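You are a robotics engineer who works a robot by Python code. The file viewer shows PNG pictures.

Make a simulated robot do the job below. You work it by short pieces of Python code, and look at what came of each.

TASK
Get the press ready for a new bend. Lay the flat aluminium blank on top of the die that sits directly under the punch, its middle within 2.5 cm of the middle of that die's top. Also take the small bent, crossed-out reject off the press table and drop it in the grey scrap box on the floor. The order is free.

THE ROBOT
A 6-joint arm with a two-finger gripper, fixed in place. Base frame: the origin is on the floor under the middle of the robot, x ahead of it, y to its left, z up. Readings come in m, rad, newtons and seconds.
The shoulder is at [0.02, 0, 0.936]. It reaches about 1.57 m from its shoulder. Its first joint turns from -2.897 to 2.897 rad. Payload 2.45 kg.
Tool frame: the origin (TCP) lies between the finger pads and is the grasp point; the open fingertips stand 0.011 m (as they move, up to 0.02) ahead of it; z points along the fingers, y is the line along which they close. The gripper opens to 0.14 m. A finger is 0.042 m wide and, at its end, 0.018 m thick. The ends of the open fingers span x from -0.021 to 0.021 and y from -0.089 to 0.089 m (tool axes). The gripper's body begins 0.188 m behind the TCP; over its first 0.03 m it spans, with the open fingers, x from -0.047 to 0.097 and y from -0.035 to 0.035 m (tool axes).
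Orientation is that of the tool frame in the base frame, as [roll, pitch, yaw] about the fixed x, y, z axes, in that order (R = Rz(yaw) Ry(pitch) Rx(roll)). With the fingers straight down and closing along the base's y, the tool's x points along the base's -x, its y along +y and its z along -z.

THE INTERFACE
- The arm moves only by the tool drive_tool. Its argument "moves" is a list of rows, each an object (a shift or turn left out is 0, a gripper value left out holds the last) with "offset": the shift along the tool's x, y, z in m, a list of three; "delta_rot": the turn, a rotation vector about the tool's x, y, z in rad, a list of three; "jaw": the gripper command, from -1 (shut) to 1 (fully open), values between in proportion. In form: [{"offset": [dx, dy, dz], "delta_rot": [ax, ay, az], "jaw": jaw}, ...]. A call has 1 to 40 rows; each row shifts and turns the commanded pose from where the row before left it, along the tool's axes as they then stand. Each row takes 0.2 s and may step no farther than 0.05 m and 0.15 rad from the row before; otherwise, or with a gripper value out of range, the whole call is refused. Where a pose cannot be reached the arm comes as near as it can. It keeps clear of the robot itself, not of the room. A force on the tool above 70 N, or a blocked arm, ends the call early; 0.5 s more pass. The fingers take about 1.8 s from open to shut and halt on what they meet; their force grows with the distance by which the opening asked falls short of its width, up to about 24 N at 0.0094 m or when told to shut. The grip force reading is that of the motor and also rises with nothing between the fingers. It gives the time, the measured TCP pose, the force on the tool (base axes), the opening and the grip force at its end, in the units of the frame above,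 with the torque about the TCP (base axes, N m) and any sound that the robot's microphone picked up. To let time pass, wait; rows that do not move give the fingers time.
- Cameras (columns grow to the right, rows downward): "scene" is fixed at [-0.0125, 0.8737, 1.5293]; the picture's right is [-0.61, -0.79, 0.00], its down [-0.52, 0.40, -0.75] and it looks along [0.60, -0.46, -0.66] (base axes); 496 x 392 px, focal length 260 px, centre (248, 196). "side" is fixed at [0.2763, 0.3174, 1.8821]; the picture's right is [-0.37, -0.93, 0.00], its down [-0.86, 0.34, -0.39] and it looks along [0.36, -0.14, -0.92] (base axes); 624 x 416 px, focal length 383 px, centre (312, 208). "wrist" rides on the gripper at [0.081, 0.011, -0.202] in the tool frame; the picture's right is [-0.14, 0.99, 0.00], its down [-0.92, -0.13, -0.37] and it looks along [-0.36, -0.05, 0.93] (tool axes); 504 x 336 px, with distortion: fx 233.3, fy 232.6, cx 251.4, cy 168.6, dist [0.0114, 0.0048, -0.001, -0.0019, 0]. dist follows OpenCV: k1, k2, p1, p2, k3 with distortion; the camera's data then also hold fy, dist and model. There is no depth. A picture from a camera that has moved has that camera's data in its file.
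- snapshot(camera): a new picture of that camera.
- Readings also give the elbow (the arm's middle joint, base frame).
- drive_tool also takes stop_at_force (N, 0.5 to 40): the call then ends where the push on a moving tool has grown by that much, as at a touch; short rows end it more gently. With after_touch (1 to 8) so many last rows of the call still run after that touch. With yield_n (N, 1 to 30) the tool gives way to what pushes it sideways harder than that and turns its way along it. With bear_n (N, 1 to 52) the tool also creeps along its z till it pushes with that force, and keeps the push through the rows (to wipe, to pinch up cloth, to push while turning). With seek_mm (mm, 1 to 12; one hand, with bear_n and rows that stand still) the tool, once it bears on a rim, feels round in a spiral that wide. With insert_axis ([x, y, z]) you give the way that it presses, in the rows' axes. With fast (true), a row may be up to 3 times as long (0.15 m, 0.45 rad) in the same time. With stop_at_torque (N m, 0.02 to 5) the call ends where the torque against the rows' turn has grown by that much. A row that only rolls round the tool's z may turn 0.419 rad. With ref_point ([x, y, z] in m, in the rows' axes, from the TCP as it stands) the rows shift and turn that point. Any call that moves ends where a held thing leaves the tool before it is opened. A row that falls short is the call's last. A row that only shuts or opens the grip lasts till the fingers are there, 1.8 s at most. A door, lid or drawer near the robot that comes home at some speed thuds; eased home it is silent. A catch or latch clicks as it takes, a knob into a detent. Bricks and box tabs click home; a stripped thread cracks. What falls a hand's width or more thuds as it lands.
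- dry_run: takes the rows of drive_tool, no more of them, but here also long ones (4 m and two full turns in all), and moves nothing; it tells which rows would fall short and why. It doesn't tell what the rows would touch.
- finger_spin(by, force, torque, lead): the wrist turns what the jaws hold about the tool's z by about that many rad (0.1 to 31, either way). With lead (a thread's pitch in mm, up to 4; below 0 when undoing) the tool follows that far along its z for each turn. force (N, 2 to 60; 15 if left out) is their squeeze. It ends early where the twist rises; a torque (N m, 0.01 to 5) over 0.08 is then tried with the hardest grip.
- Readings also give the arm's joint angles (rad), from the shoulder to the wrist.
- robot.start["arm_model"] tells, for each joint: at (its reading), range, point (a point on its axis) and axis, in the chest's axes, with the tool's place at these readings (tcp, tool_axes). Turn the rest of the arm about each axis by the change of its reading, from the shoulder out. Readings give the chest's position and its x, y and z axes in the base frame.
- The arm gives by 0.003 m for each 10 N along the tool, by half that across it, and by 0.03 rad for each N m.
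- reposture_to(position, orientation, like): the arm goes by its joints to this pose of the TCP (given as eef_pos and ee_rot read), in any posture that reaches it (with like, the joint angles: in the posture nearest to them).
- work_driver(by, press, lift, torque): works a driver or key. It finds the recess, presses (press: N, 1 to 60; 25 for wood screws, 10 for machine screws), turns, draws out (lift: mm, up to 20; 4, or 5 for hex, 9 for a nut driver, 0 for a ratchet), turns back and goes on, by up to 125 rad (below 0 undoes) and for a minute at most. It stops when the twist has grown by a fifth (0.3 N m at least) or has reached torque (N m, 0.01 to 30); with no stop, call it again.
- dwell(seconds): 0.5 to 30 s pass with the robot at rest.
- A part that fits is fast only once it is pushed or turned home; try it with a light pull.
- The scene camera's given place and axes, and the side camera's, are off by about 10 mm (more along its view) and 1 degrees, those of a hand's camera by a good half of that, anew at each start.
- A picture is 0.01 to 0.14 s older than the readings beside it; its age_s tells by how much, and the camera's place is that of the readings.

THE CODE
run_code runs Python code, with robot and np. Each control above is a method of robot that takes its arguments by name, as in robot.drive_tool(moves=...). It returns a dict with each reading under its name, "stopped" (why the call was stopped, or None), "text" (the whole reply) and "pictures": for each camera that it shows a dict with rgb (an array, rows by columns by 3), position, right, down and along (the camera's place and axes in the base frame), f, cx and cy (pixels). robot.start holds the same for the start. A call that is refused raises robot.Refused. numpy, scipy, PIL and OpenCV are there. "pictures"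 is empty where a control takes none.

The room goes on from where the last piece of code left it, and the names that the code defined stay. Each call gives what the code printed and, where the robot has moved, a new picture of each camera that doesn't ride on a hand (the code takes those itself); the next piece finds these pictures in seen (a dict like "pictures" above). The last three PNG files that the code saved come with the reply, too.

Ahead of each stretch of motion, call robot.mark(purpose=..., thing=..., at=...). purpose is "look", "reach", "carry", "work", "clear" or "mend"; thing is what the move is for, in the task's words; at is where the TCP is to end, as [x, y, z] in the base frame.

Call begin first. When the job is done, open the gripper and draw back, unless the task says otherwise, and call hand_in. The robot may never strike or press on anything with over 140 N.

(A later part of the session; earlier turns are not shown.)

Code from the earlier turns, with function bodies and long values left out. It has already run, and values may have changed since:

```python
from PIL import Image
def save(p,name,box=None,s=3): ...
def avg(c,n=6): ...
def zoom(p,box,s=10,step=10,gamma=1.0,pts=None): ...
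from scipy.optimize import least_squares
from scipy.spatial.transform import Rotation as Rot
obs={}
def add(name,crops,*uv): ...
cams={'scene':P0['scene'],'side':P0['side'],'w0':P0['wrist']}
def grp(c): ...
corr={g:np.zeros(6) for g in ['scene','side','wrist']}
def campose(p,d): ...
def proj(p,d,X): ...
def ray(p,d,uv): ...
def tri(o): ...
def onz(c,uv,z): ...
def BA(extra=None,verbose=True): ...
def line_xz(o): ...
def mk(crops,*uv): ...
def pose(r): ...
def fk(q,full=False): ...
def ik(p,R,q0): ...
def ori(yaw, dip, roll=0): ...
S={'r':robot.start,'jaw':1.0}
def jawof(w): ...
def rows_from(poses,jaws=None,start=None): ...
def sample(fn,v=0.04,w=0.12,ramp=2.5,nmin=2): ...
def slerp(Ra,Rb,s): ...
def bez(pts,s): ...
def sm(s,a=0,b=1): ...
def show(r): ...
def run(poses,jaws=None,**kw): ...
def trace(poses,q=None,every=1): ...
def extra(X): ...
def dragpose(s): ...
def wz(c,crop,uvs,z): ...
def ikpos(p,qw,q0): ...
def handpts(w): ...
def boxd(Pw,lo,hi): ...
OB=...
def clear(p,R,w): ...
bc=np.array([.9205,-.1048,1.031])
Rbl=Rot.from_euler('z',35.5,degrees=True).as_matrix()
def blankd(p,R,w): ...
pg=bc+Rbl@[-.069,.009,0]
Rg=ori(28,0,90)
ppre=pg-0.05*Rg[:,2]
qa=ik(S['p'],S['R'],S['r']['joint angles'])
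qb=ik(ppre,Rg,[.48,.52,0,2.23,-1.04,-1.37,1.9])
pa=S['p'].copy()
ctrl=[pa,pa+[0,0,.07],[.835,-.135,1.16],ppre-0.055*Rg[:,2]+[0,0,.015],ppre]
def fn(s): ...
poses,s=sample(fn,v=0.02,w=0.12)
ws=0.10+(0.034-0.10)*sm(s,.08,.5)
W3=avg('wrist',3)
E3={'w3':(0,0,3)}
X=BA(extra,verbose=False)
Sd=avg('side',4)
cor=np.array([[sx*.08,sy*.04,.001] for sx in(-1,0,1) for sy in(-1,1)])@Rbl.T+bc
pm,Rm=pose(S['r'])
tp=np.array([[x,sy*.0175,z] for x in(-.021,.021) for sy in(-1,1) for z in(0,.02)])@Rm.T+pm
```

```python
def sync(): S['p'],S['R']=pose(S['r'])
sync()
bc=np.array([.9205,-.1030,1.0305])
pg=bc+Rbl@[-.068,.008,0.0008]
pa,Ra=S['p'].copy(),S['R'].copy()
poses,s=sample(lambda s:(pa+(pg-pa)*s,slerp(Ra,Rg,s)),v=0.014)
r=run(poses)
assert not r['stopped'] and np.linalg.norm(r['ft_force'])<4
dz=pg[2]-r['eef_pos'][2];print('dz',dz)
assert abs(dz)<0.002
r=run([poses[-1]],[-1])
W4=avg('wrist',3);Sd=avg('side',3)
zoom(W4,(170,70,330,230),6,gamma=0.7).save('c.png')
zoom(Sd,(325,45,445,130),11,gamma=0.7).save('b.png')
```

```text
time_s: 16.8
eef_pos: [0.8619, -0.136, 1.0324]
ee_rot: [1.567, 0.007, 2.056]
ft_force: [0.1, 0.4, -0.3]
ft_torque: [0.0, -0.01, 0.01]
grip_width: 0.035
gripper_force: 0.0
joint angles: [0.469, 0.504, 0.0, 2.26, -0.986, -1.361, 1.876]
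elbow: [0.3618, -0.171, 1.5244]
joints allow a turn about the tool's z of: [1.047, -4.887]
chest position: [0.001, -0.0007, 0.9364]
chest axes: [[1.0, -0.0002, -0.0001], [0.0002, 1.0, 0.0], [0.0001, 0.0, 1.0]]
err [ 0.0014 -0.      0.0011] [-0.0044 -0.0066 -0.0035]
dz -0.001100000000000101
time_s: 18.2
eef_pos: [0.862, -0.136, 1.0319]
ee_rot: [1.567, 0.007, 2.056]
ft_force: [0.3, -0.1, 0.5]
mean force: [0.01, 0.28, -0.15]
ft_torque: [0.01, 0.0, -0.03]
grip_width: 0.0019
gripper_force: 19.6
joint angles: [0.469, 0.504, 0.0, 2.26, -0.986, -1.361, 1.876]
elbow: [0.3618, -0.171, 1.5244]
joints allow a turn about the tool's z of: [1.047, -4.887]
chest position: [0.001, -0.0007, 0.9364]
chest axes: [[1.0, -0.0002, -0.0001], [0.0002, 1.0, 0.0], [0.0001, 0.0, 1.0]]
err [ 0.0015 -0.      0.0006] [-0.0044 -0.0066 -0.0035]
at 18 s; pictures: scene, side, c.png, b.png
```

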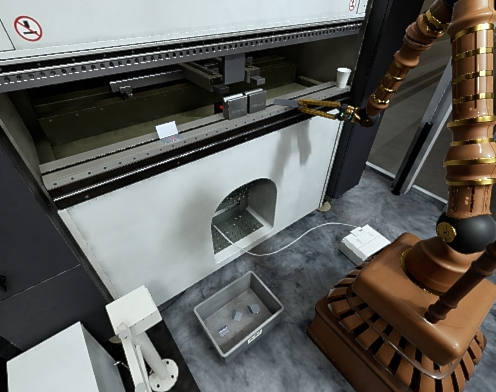

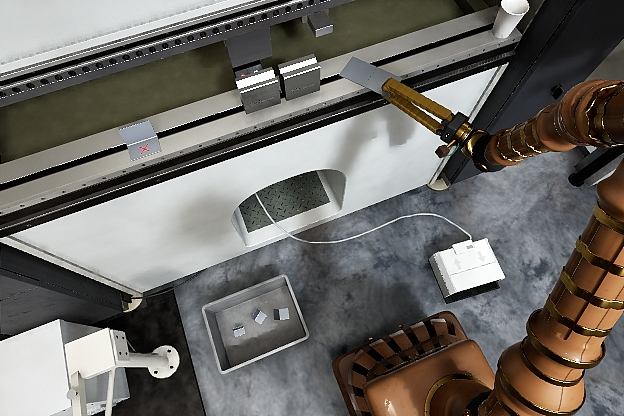

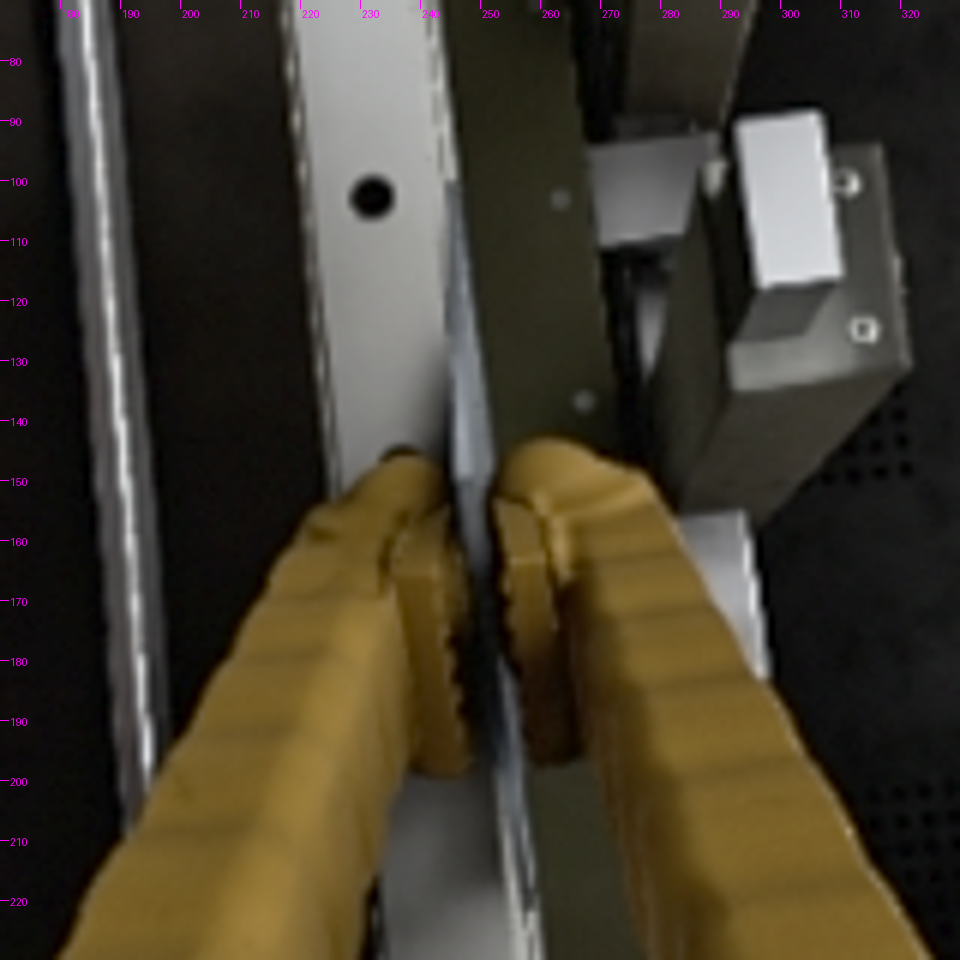

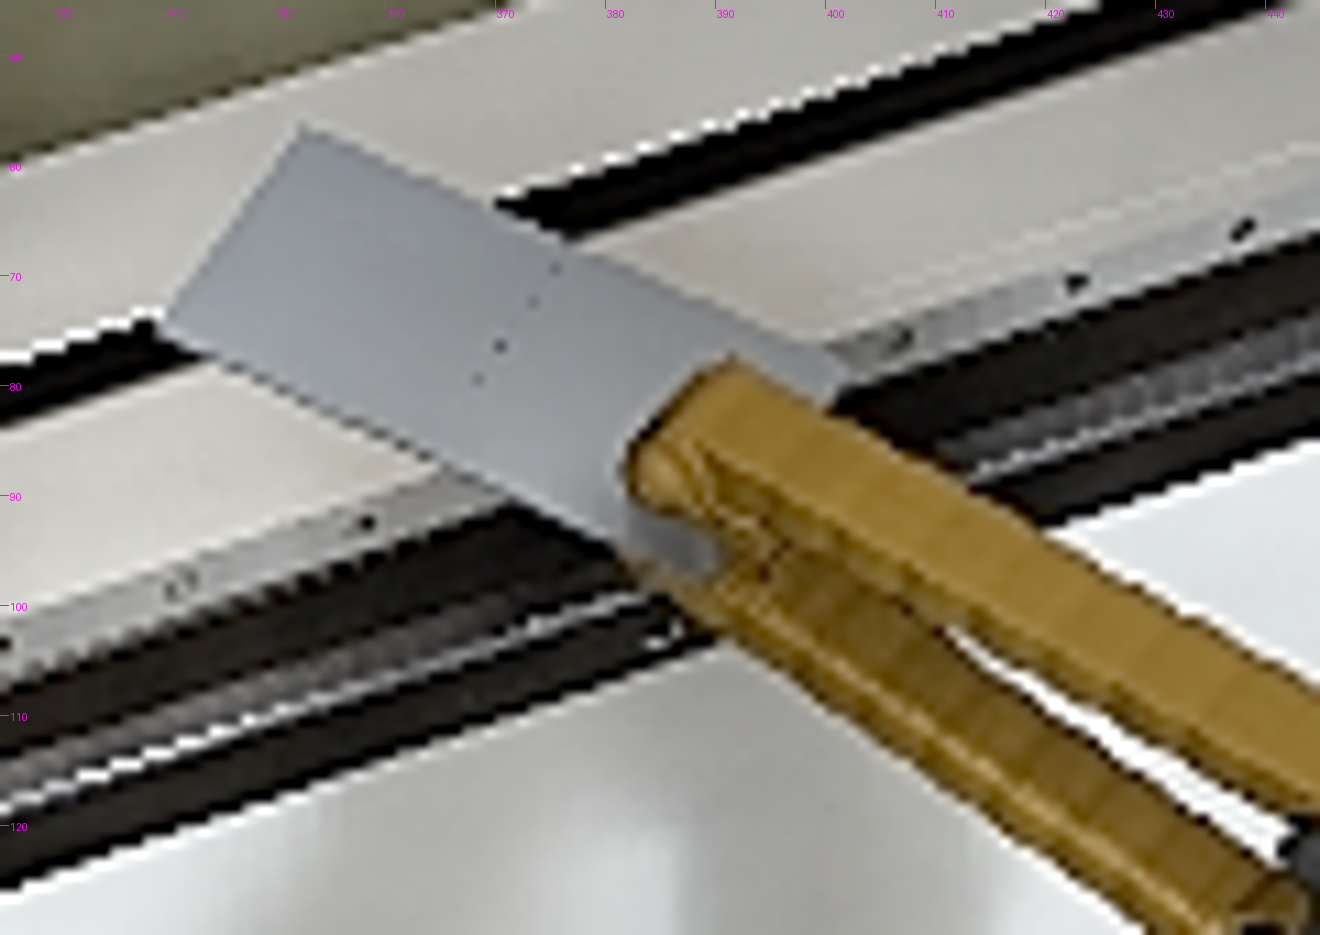

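```python
pm,Rm=pose(S['r'])
bc=np.array([.9205,-.1030,1.0312])
Tb=Rm.T@(bc-pm);print(Tb)
dc=np.array([0.9583,0.2100,1.1205])
Rp=ori(28-35.7,0,90)
pp=dc+[-.004,0,.001]-Rp@Tb;print(pp)
robot.mark(purpose='carry',thing='flat aluminium blank',at=pp.tolist())
pa=S['p'].copy()
poses,s=sample(lambda s:(bez([pa,pa+[0,0,.02],pa+[-.003,0.004,.04]],s),Rg),v=0.02)
r=run(poses)
W5=avg('wrist',3)
a=zoom(W4,(200,80,300,230),6,gamma=0.7);b=zoom(W5,(200,80,300,230),6,gamma=0.7)
Image.fromarray(np.hstack([np.array(a),np.array(b)])).save('c.png')
```

```text
[ 0.0019 -0.0009  0.0671]
[0.8875 0.2171 1.1224]
time_s: 19.5
eef_pos: [0.8589, -0.1307, 1.0725]
ee_rot: [1.569, 0.007, 2.056]
ft_force: [0.3, -0.5, -1.2]
ft_torque: [-0.03, 0.05, 0.0]
grip_width: 0.0019
gripper_force: 19.9
joint angles: [0.466, 0.443, 0.0, 2.257, -0.998, -1.323, 1.932]
elbow: [0.3287, -0.1517, 1.5485]
joints allow a turn about the tool's z of: [1.047, -4.887]
chest position: [0.001, -0.0007, 0.9364]
chest axes: [[1.0, -0.0002, -0.0001], [0.0002, 1.0, 0.0], [0.0001, 0.0, 1.0]]
err [0.0014 0.0013 0.0012] [-0.0053 -0.0049 -0.0035]
at 20 s; pictures: scene, side, c.png
```

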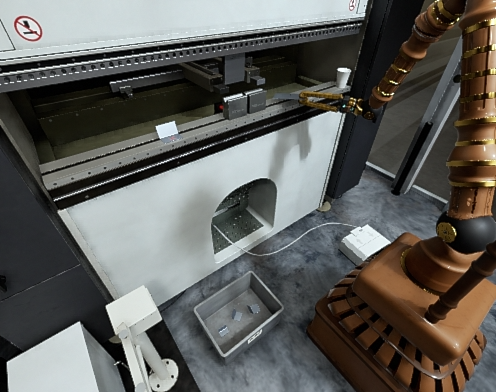

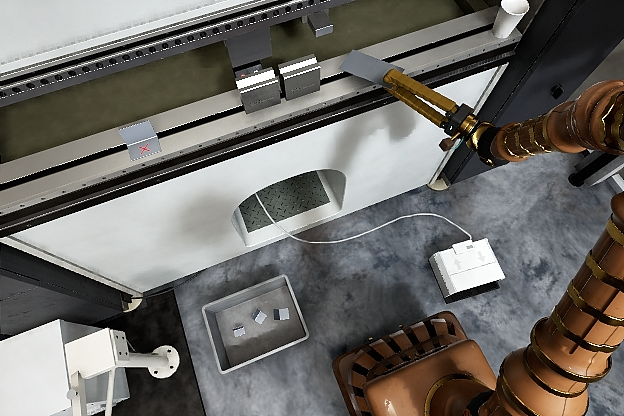

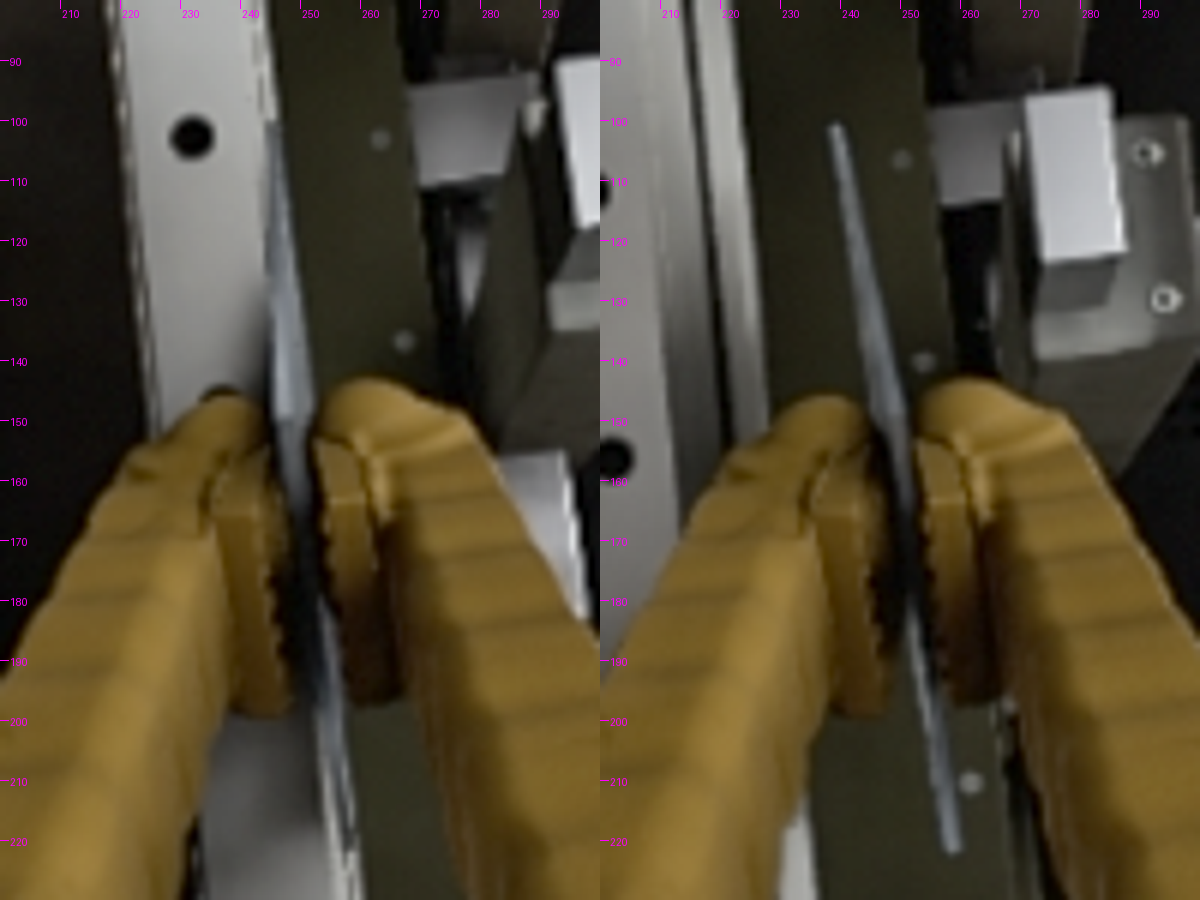

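```python
W6=avg('wrist',4)
a=zoom(W5,(200,80,300,230),6,gamma=0.7);b=zoom(W6,(200,80,300,230),6,gamma=0.7)
Image.fromarray(np.hstack([np.array(a),np.array(b)])).save('c.png')
BP=np.array([[x,y,0] for x in np.linspace(-.08,.08,17) for y in np.linspace(-.04,.04,5)])
BPt=(BP@Rbl.T+bc-pm)@Rm;BPt[:,1]=-0.06*BPt[:,2]
OB['gaugeR']=([1.039,-.04,1.11],[1.2,.008,1.138]);OB['gaugeL']=([1.039,.18,1.11],[1.2,.232,1.138])
pa=S['p'].copy();ph=pp+[-.006,0,.02]
ctrl=[pa,pa+[-.005,0.005,.09],[.80,-.08,1.17],[.82,.22,1.158],ph+[-.02,0,.014],ph]
poses,s=sample(lambda s:(bez(ctrl,s),slerp(Rg,Rp,sm(s,0,.85))),v=0.03,w=0.1,ramp=3)
for p,R in poses:
    Pw=BPt@R.T+p;print(p,{k:round(float(boxd(Pw,*v)),3) for k,v in OB.items() if k in('dies','punch','gaugeR','gaugeL')},min(clear(p,R,0).values()))
trace(poses,every=3)
print(robot.dry_run(moves=rows_from(poses))['text'])
```

```text
[ 0.8572 -0.1316  1.0762] {'dies': 0.061, 'punch': 0.21, 'gaugeR': 0.069, 'gaugeL': 0.22} 0.025
[ 0.8554 -0.1296  1.0909] {'dies': 0.06, 'punch': 0.202, 'gaugeR': 0.062, 'gaugeL': 0.216} 0.04
[ 0.85   -0.1209  1.1134] {'dies': 0.054, 'punch': 0.186, 'gaugeR': 0.056, 'gaugeL': 0.21} 0.063
[ 0.8421 -0.1     1.1328] {'dies': 0.039, 'punch': 0.165, 'gaugeR': 0.053, 'gaugeL': 0.197} 0.084
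[ 0.8358 -0.0732  1.144 ] {'dies': 0.023, 'punch': 0.142, 'gaugeR': 0.052, 'gaugeL': 0.179} 0.097
[ 0.8316 -0.0444  1.1507] {'dies': 0.021, 'punch': 0.119, 'gaugeR': 0.054, 'gaugeL': 0.16} 0.105
[ 0.829  -0.015   1.1547] {'dies': 0.025, 'punch': 0.096, 'gaugeR': 0.057, 'gaugeL': 0.141} 0.097
[0.8278 0.0147 1.1571] {'dies': 0.027, 'punch': 0.075, 'gaugeR': 0.058, 'gaugeL': 0.121} 0.091
[0.8279 0.0445 1.1585] {'dies': 0.029, 'punch': 0.054, 'gaugeR': 0.065, 'gaugeL': 0.103} 0.087
[0.8292 0.0743 1.159 ] {'dies': 0.029, 'punch': 0.037, 'gaugeR': 0.077, 'gaugeL': 0.086} 0.085
[0.8318 0.104  1.1588] {'dies': 0.029, 'punch': 0.029, 'gaugeR': 0.091, 'gaugeL': 0.071} 0.083
[0.836  0.1335 1.1581] {'dies': 0.028, 'punch': 0.029, 'gaugeR': 0.108, 'gaugeL': 0.062} 0.079
[0.8422 0.1626 1.1567] {'dies': 0.027, 'punch': 0.03, 'gaugeR': 0.126, 'gaugeL': 0.052} 0.072
[0.8516 0.1908 1.1542] {'dies': 0.025, 'punch': 0.032, 'gaugeR': 0.144, 'gaugeL': 0.041} 0.061
[0.8649 0.2112 1.1502] {'dies': 0.022, 'punch': 0.035, 'gaugeR': 0.159, 'gaugeL': 0.028} 0.047
[0.8773 0.217  1.145 ] {'dies': 0.017, 'punch': 0.04, 'gaugeR': 0.163, 'gaugeL': 0.015} 0.034
[0.8815 0.2171 1.1424] {'dies': 0.015, 'punch': 0.042, 'gaugeR': 0.162, 'gaugeL': 0.011} 0.03
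0 [ 0.8572 -0.1316  1.0762] [ 0.47  0.44  0.    2.26 -1.01 -1.32  1.95] [ 0.5746 -0.2818  1.0762]
3 [ 0.8421 -0.1     1.1328] [ 0.4   0.31  0.    2.32 -0.88 -1.22  1.96] [ 0.5479 -0.2258  1.1327]
6 [ 0.829  -0.015   1.1547] [ 0.17  0.21  0.    2.42 -0.46 -1.11  1.79] [ 0.5174 -0.088   1.1547]
9 [0.8292 0.0743 1.159 ] [-0.11  0.19  0.    2.44  0.04 -1.06  1.55] [0.51   0.0513 1.159 ]
12 [0.8422 0.1626 1.1567] [-0.36  0.24  0.    2.36  0.49 -1.09  1.33] [0.5231 0.1864 1.1566]
15 [0.8773 0.217  1.145 ] [-0.45  0.32  0.    2.26  0.66 -1.11  1.24] [0.5602 0.2598 1.145 ]
16 [0.8815 0.2171 1.1424] [-0.45  0.33  0.    2.26  0.66 -1.11  1.24] [0.5644 0.26   1.1424]
every row is in reach
at 20 s; pictures: scene, side, c.png
```

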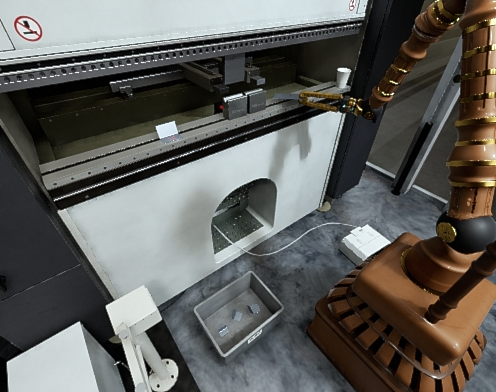

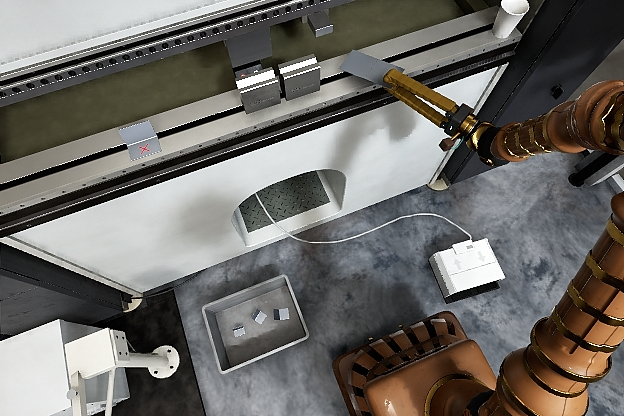

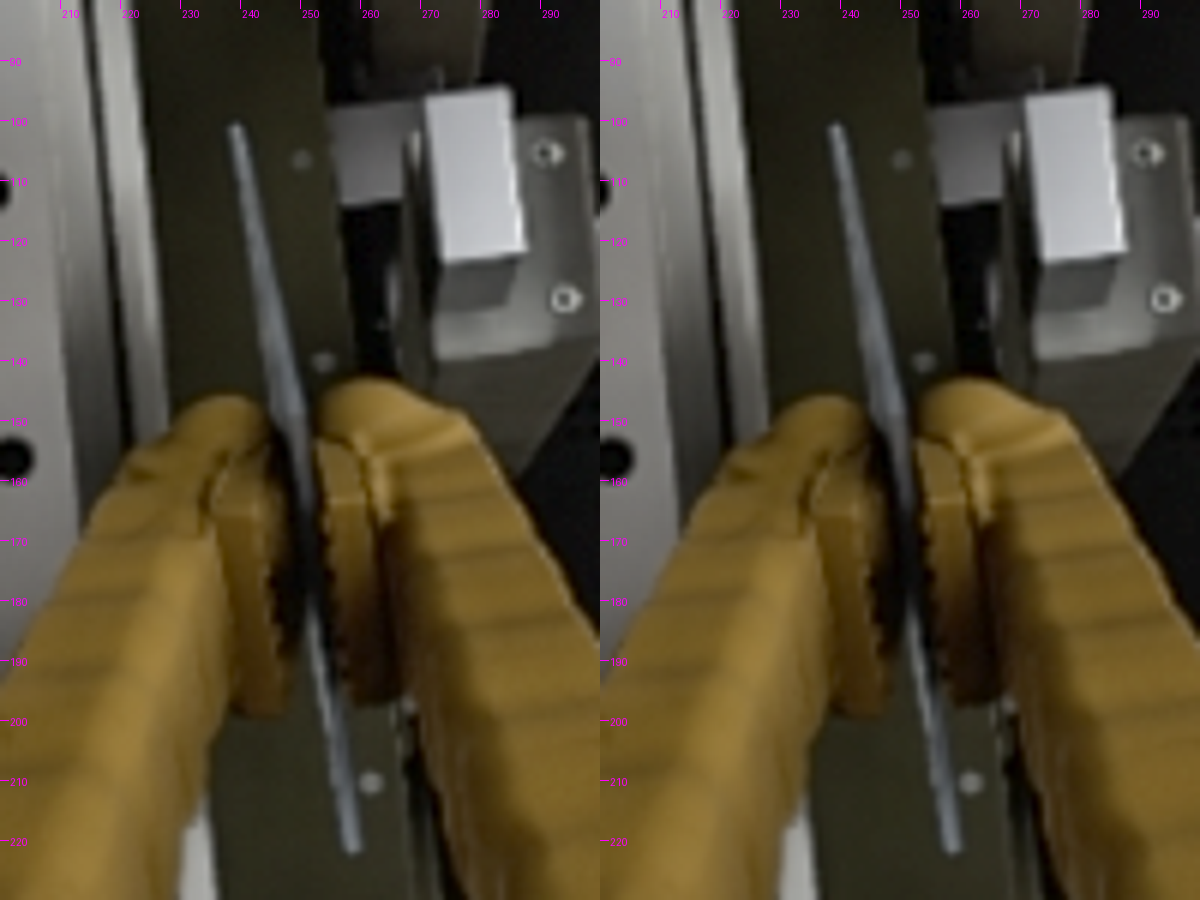

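```python
r=run(poses)
W7=avg('wrist',4);cams['w7']=W7;Sd=avg('side',4);Sc=avg('scene',4)
zoom(W7,(130,40,400,260),5,gamma=0.7).save('c.png')
zoom(Sd,(205,35,325,130),11,gamma=0.7).save('b.png')
zoom(Sc,(195,60,295,135),12,gamma=0.7).save('a.png')
```

```text
time_s: 23.3
eef_pos: [0.8832, 0.2184, 1.1425]
ee_rot: [1.567, 0.002, 1.442]
ft_force: [0.1, 0.6, 0.3]
ft_torque: [-0.02, 0.02, 0.01]
grip_width: 0.0019
gripper_force: 20.1
joint angles: [-0.445, 0.332, 0.0, 2.255, 0.649, -1.115, 1.246]
elbow: [0.2673, 0.1183, 1.5813]
joints allow a turn about the tool's z of: [1.745, -4.189]
chest position: [0.001, -0.0006, 0.9364]
chest axes: [[1.0, -0.0002, -0.0001], [0.0002, 1.0, -0.0001], [0.0001, 0.0001, 1.0]]
err [0.0017 0.0013 0.0001] [-0.0025 -0.0035  0.0056]
at 23 s; pictures: scene, side, c.png, b.png, a.png
```

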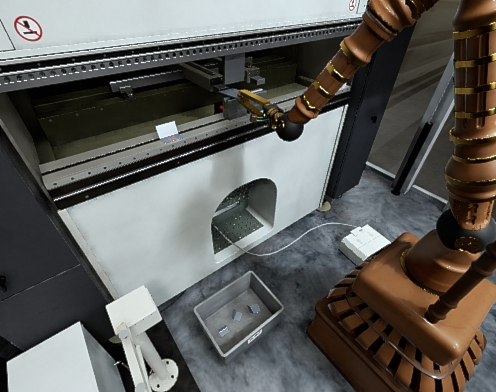

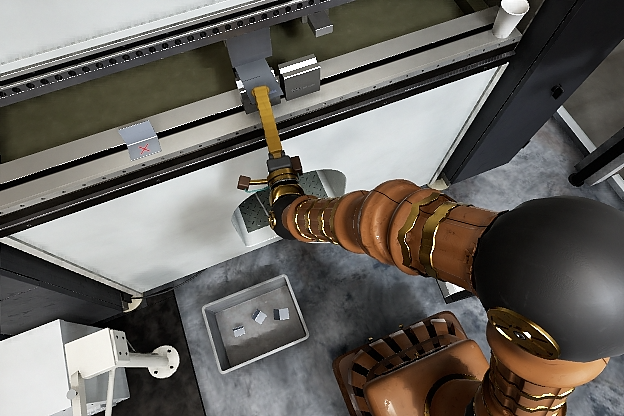

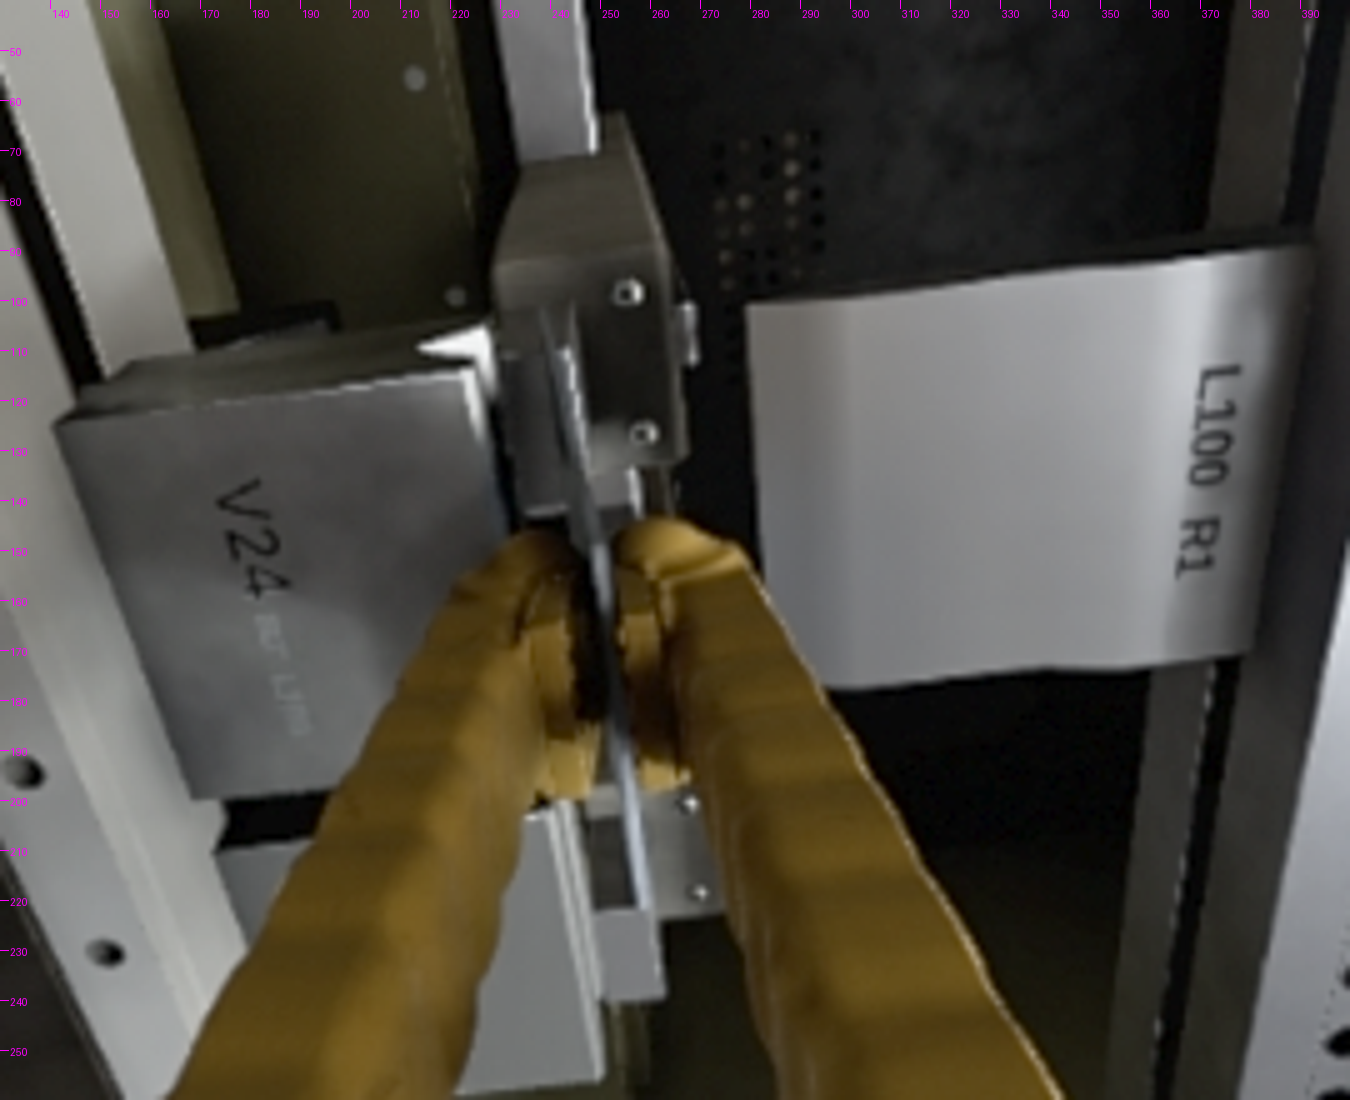

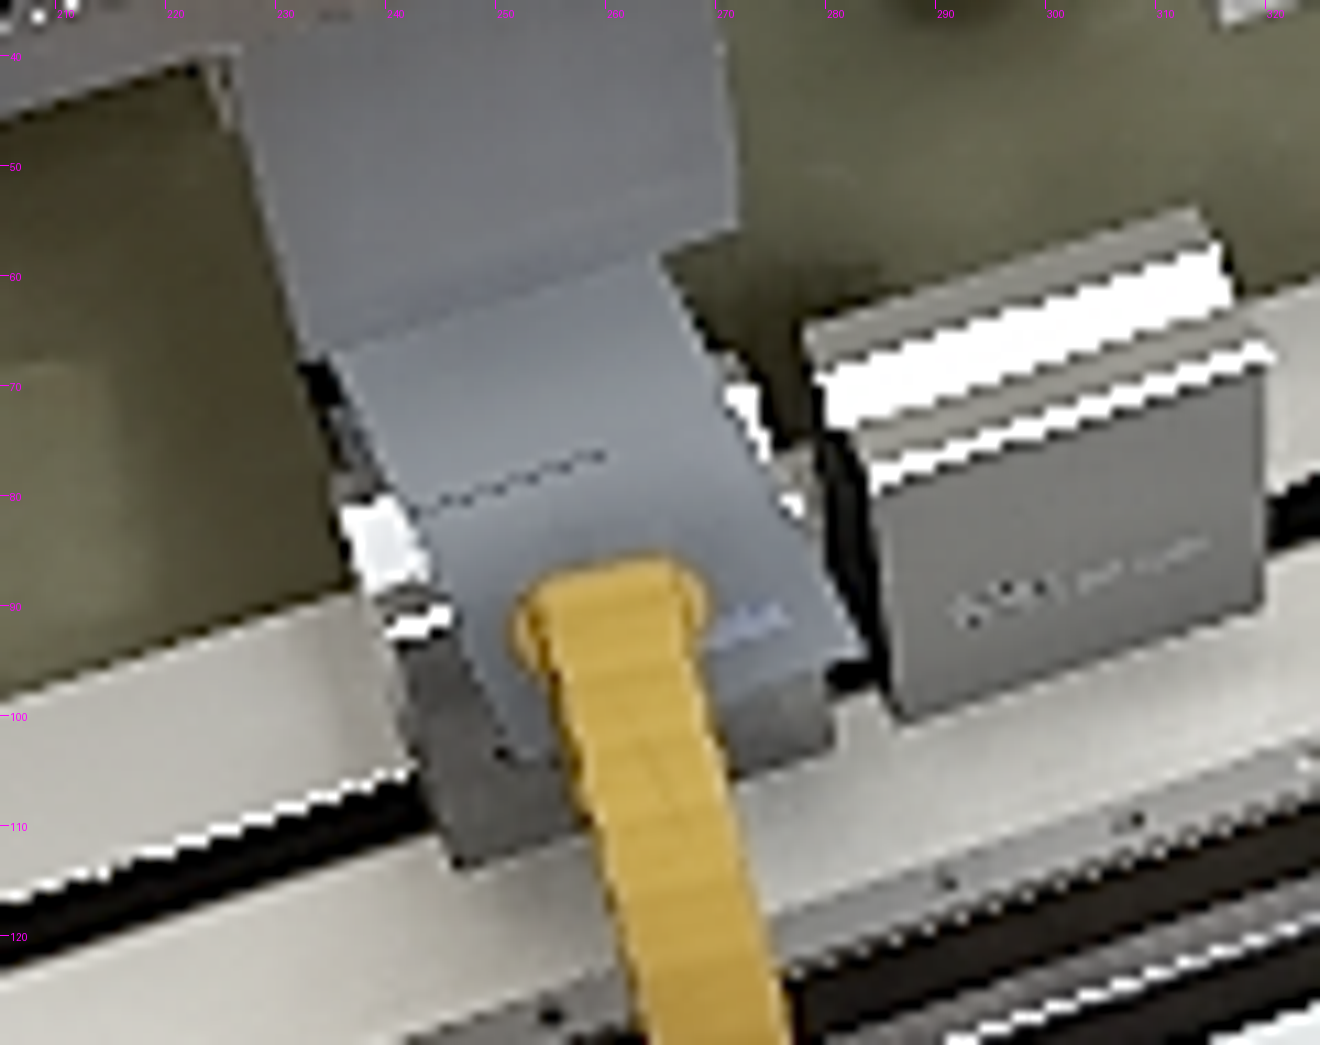

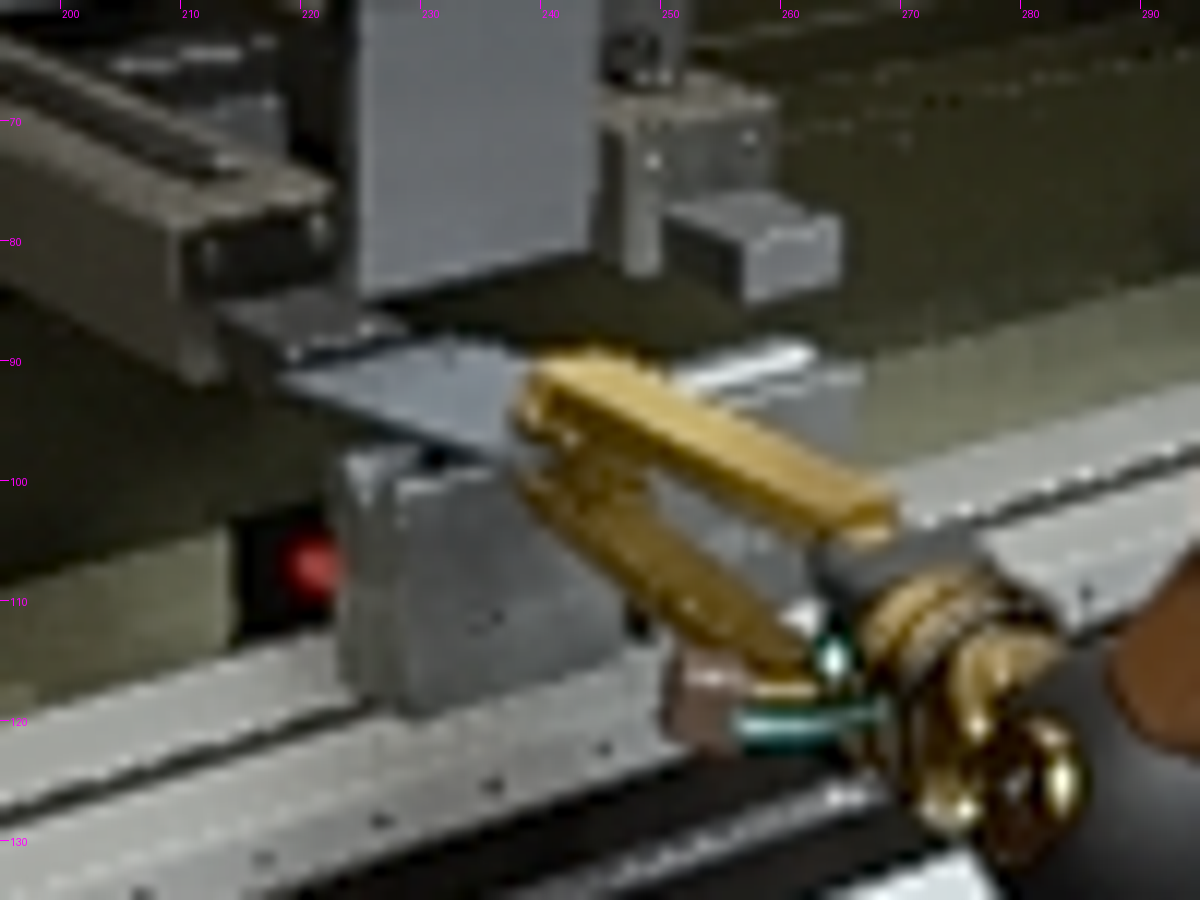

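```python
E7={'w7':(130,40,5)}
add('dL_fbl',E7,(54,424));add('dL_fbr',E7,(193,800));add('dL_ftl',E7,(474,367));add('dL_btl',E7,(490,317));add('p_l',E7,(746,305));add('dR_fbl',E7,(214,853))
X=BA(extra,verbose=False)
for n in X:
    if n[:2] in('dL','p_','r_'): print(n,X[n],{c:round(float(np.linalg.norm(proj(cams[c],corr[grp(c)],X[n])[0]-obs[n][c])),1) for c in obs[n]})
pm7,Rm7=pose(S['r']);print('pred centre',pm7+Rm7@Tb)
F={'scene':(195,60,12),'side':(205,35,11),'w7':(130,40,5)}
print('near right',tri(mk(F,None,(868,652),(645,908))))
print('near left',tri(mk(F,None,(508,765),(597,548))))
print('far left',tri(mk(F,(275,378),None,(543,305))))
print('side',wz('side',(205,35,11),[(868,652),(508,765)],1.143),wz('side',(205,35,11),[(418,510),(600,455)],1.139),wz('side',(205,35,11),[(330,360),(658,255)],1.136))
```

```text
dL_fbl [0.9343 0.2613 1.0327] {'scene': 0.3, 'side': 0.1, 'w7': 0.1}
dL_fbr [0.9355 0.1613 1.0314] {'scene': 0.7, 'side': 0.1, 'w0': 0.0, 'w7': 0.2}
dL_ftl [0.9337 0.2619 1.1218] {'scene': 0.4, 'side': 0.3, 'w7': 0.1}
dL_ftr [0.9338 0.1601 1.121 ] {'scene': 0.1, 'side': 0.2, 'w0': 0.1}
dL_btl [0.9819 0.2604 1.1216] {'scene': 0.2, 'side': 0.3, 'w7': 0.1}
dL_btr [0.9813 0.1597 1.1219] {'scene': 0.6, 'side': 0.3, 'w0': 0.4}
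p_l [0.9578 0.2613 1.1811] {'scene': 0.1, 'side': 0.1, 'w7': 0.1}
p_r [0.9585 0.1606 1.1805] {'scene': 0.3, 'side': 0.2, 'w0': 0.1}
r_tl [0.9781 0.5818 1.0767] {'scene': 0.6, 'side': 0.3, 'w0': 0.5}
r_tr [0.977  0.501  1.0782] {'scene': 0.3, 'side': 0.3, 'w0': 0.2}
r_bl [0.9587 0.5828 1.0311] {'scene': 0.3, 'side': 0.4, 'w0': 0.2}
r_br [0.9591 0.5024 1.0303] {'scene': 0.2, 'side': 0.3, 'w0': 0.2}
r_fl [0.91   0.5826 1.0303] {'scene': 0.4, 'side': 0.1, 'w0': 0.2}
r_fr [0.9104 0.5015 1.0298] {'scene': 0.5, 'side': 0.2, 'w0': 0.2}
r_x [0.9326 0.5423 1.0312] {'scene': 0.4, 'side': 0.1, 'w0': 0.1}
pred centre [0.95   0.2117 1.1418]
near right [0.8703 0.1672 1.1436]
near left [0.8691 0.2487 1.145 ]
far left [1.0357 0.2502 1.1309]
side [[0.8703 0.1667 1.143 ]
 [0.8716 0.2497 1.143 ]] [[0.9495 0.246  1.139 ]
 [0.9487 0.203  1.139 ]] [[1.0015 0.2511 1.136 ]
 [1.0022 0.1709 1.136 ]]
at 23 s; pictures: none, as the robot has not moved
```

```python
pa=S['p'].copy();pb=pa+[.0055,.001,-.0195]
poses,s=sample(lambda s:(bez([pa,pa+[.0055,.001,-.006],pb],s),Rp),v=0.006)
r=run(poses,stop_at_force=5)
W8=avg('wrist',3)
zoom(W8,(170,70,330,240),6,gamma=0.7).save('c.png')
```

```text
time_s: 24.8
eef_pos: [0.8889, 0.2203, 1.1218]
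ee_rot: [1.562, 0.002, 1.432]
ft_force: [-0.4, -0.5, -0.6]
ft_torque: [0.02, 0.03, -0.03]
grip_width: 0.0019
gripper_force: 19.9
joint angles: [-0.447, 0.367, 0.0, 2.253, 0.649, -1.148, 1.262]
elbow: [0.2874, 0.1279, 1.5729]
joints allow a turn about the tool's z of: [1.745, -4.189]
chest position: [0.001, -0.0006, 0.9364]
chest axes: [[1.0, -0.0002, -0.0001], [0.0002, 1.0, -0.0001], [0.0001, 0.0001, 1.0]]
err [ 0.0019  0.0022 -0.0011] [-0.0032 -0.0084 -0.0044]
at 25 s; pictures: scene, side, c.png
```

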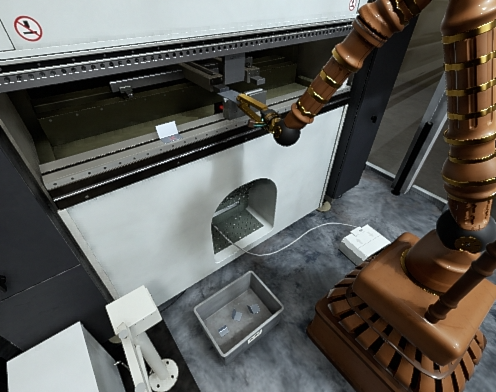

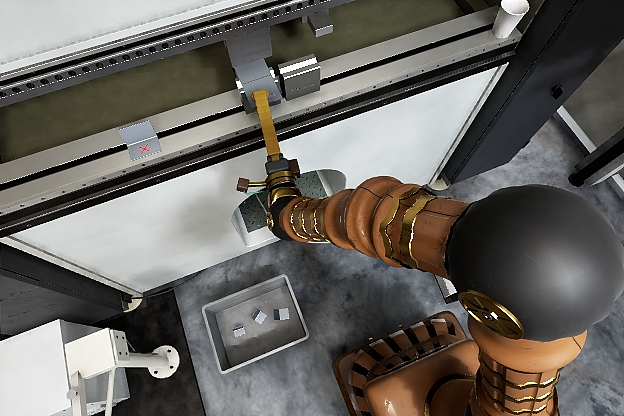

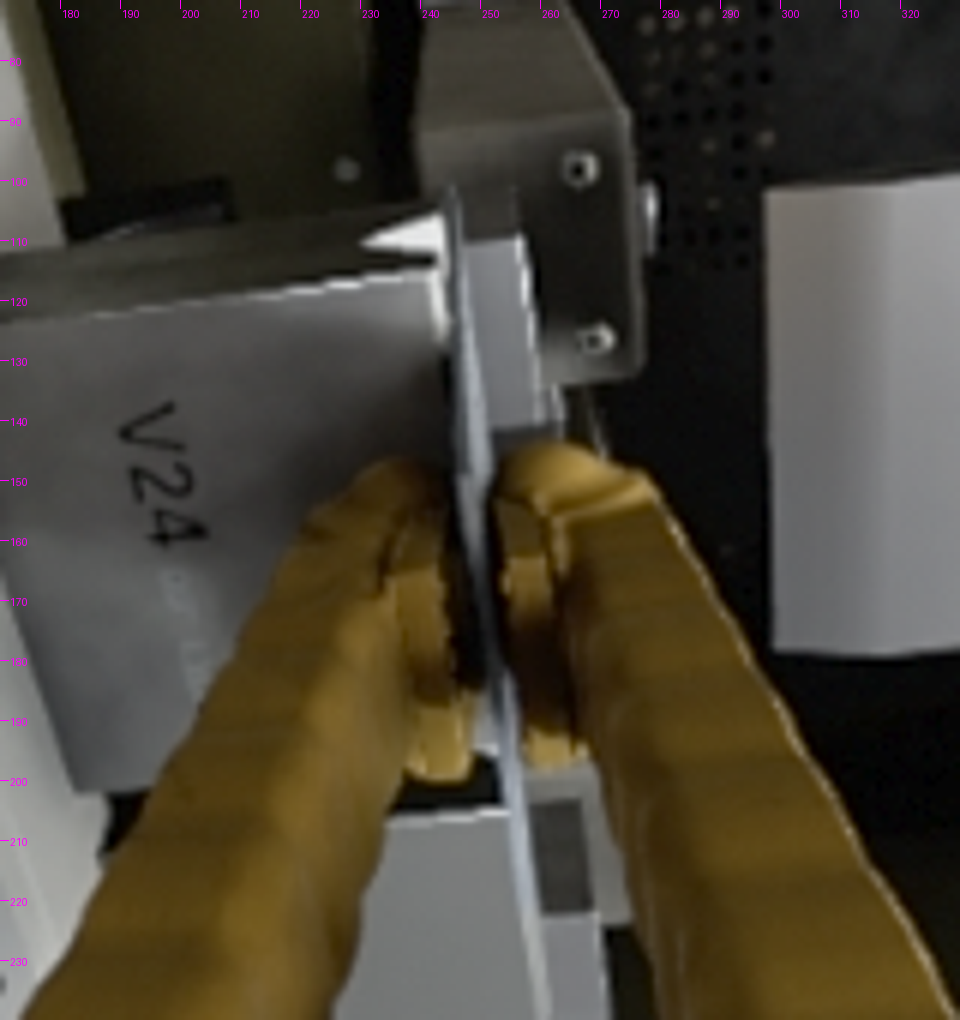

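```python
q=np.array(S['r']['joint angles'])
pr=np.array([.974,.542,1.058]);Rr=ori(0,23,180);prp=pr-0.085*Rr[:,2]
pa=S['p'].copy();pback=pa+[-.055,.005,0]
bc2=np.array([.956,.212,1.122])
def blankd2(p,R,w): return round(float(boxd((handpts(w)@R.T+p-bc2),[-.08,-.04,-.001],[.08,.04,.001])),3)
OB['rej']=([.909,.501,1.03],[.979,.583,1.079])
ctrl=[pback,pback+[-.05,.01,0],[.79,.40,1.13],prp-0.07*Rr[:,2],prp]
poses2,s=sample(lambda s:(bez(ctrl,s),slerp(Rp,Rr,sm(s,0.05,.9))),v=0.035,w=0.13,ramp=2)
ws=0.036+(0.115-0.036)*sm(s,.1,.65)
for (p,R),w in zip(poses2,ws): print(p,blankd2(p,R,w),min(clear(p,R,w).values()))
qr=trace(poses2+[(pr,Rr)],every=2)
print(robot.dry_run(moves=rows_from([(pback,Rp)]+poses2+[(pr,Rr)]))['text'])
```

```text
[0.8245 0.2262 1.123 ] 0.033 0.069
[0.8103 0.2457 1.1235] 0.047 0.08
[0.8036 0.2715 1.124 ] 0.058 0.084
[0.8011 0.2941 1.1242] 0.063 0.085
[0.8005 0.3156 1.1242] 0.068 0.085
[0.8012 0.3366 1.124 ] 0.076 0.084
[0.8028 0.3571 1.1236] 0.081 0.083
[0.8053 0.3775 1.1231] 0.086 0.081
[0.8087 0.3979 1.1222] 0.092 0.078
[0.813  0.4183 1.1211] 0.101 0.076
[0.8183 0.439  1.1196] 0.113 0.071
[0.825  0.4602 1.1176] 0.13 0.066
[0.8339 0.4825 1.1148] 0.151 0.06
[0.8471 0.5073 1.1103] 0.176 0.048
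[0.8677 0.5312 1.1026] 0.2 0.028
[0.8883 0.5413 1.0944] 0.21 0.018
[0.8958 0.542  1.0912] 0.211 0.017
0 [0.8245 0.2262 1.123 ] [-0.51  0.31  0.    2.35  0.7  -1.19  1.27] [0.5074 0.2691 1.123 ]
2 [0.8036 0.2715 1.124 ] [-0.6   0.3   0.    2.32  0.85 -1.16  1.35] [0.4877 0.3203 1.139 ]
4 [0.8005 0.3156 1.1242] [-0.67  0.29  0.    2.26  0.98 -1.09  1.48] [0.4871 0.3683 1.1616]
6 [0.8028 0.3571 1.1236] [-0.71  0.3   0.    2.19  1.1  -1.01  1.62] [0.4926 0.4082 1.1835]
8 [0.8087 0.3979 1.1222] [-0.74  0.31  0.    2.12  1.19 -0.94  1.76] [0.5023 0.442  1.2034]
10 [0.8183 0.439  1.1196] [-0.76  0.33  0.    2.05  1.27 -0.86  1.91] [0.5161 0.4712 1.2197]
12 [0.8339 0.4825 1.1148] [-0.77  0.35  0.    1.98  1.31 -0.79  2.08] [0.5359 0.4985 1.2304]
14 [0.8677 0.5312 1.1026] [-0.77  0.41  0.    1.89  1.34 -0.72  2.23] [0.5731 0.5314 1.2276]
16 [0.8958 0.542  1.0912] [-0.75  0.45  0.    1.84  1.33 -0.7   2.23] [0.6012 0.542  1.2162]
17 [0.974 0.542 1.058] [-0.69  0.55  0.    1.74  1.28 -0.66  2.24] [0.6794 0.542  1.183 ]
every row is in reach
at 25 s; pictures: scene, side
```

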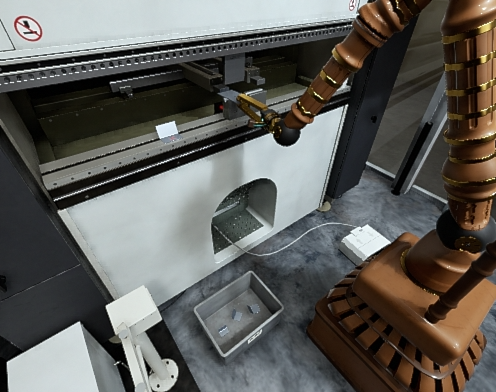

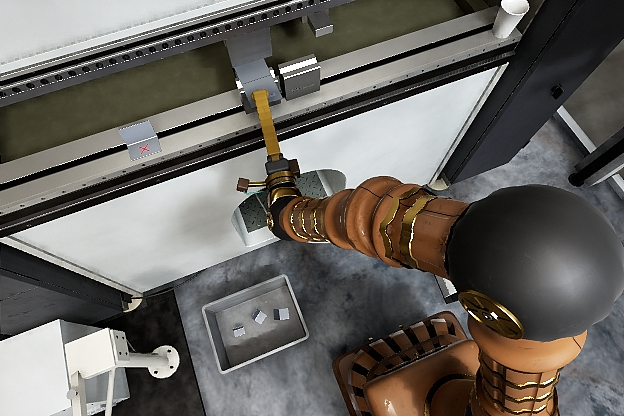

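```python
robot.mark(purpose='clear',thing='flat aluminium blank',at=pback.tolist())
r=run([(S['p'],S['R'])],[jawof(0.036)])
assert r['grip_width']>0.028
pa=S['p'].copy()
r=run([(pa+(pback-pa)*s,Rp) for s in(.12,.42,.78,1)])
assert not r['stopped']
robot.mark(purpose='reach',thing='bent, crossed-out reject',at=pr.tolist())
r=run(poses2,[jawof(w) for w in ws])
W9=avg('wrist',4);cams['w9']=W9;Sd=avg('side',4);Sc=avg('scene',4)
zoom(W9,(0,0,504,336),3,step=20,gamma=0.7).save('c.png')
zoom(Sd,(205,35,325,130),11,gamma=0.7).save('b.png')
```

```text
time_s: 26.0
eef_pos: [0.889, 0.2204, 1.1214]
ee_rot: [1.564, 0.002, 1.432]
ft_force: [0.7, 0.3, 0.0]
mean force: [-0.15, 0.08, 0.11]
ft_torque: [-0.02, 0.04, -0.02]
grip_width: 0.036
gripper_force: 0.0
joint angles: [-0.447, 0.367, 0.0, 2.251, 0.649, -1.15, 1.26]
elbow: [0.2874, 0.126, 1.5733]
joints allow a turn about the tool's z of: [1.745, -4.189]
chest position: [0.001, -0.0006, 0.9364]
chest axes: [[1.0, -0.0002, -0.0001], [0.0002, 1.0, -0.0001], [0.0001, 0.0001, 1.0]]
err [ 0.002   0.0023 -0.0015] [-0.0029 -0.0065 -0.0044]
time_s: 27.3
eef_pos: [0.834, 0.2243, 1.1216]
ee_rot: [1.562, 0.002, 1.432]
ft_force: [-0.5, 0.5, -0.2]
ft_torque: [0.0, -0.02, 0.02]
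grip_width: 0.036
gripper_force: 0.1
joint angles: [-0.494, 0.323, 0.0, 2.339, 0.688, -1.197, 1.269]
elbow: [0.2566, 0.1264, 1.5854]
joints allow a turn about the tool's z of: [1.745, -4.189]
chest position: [0.001, -0.0006, 0.9364]
chest axes: [[1.0, -0.0002, -0.0001], [0.0002, 1.0, -0.0001], [0.0001, 0.0001, 1.0]]
err [ 0.002   0.0012 -0.0013] [-0.0032 -0.0084 -0.0044]
time_s: 31.2
eef_pos: [0.8994, 0.5415, 1.0912]
ee_rot: [3.136, -1.173, -0.002]
ft_force: [-0.3, 0.0, 0.7]
ft_torque: [0.02, 0.03, 0.02]
grip_width: 0.1134
gripper_force: 0.1
joint angles: [-0.75, 0.459, 0.0, 1.833, 1.337, -0.709, 2.225]
elbow: [0.2778, 0.2372, 1.5407]
joints allow a turn about the tool's z of: [0.698, -5.236]
chest position: [0.001, -0.0006, 0.9364]
chest axes: [[1.0, -0.0002, -0.0001], [0.0002, 1.0, -0.0001], [0.0001, 0.0001, 1.0]]
err [ 0.0036 -0.0005 -0.    ] [-0.0022 -0.0036 -0.0072]
at 31 s; pictures: scene, side, c.png, b.png
```

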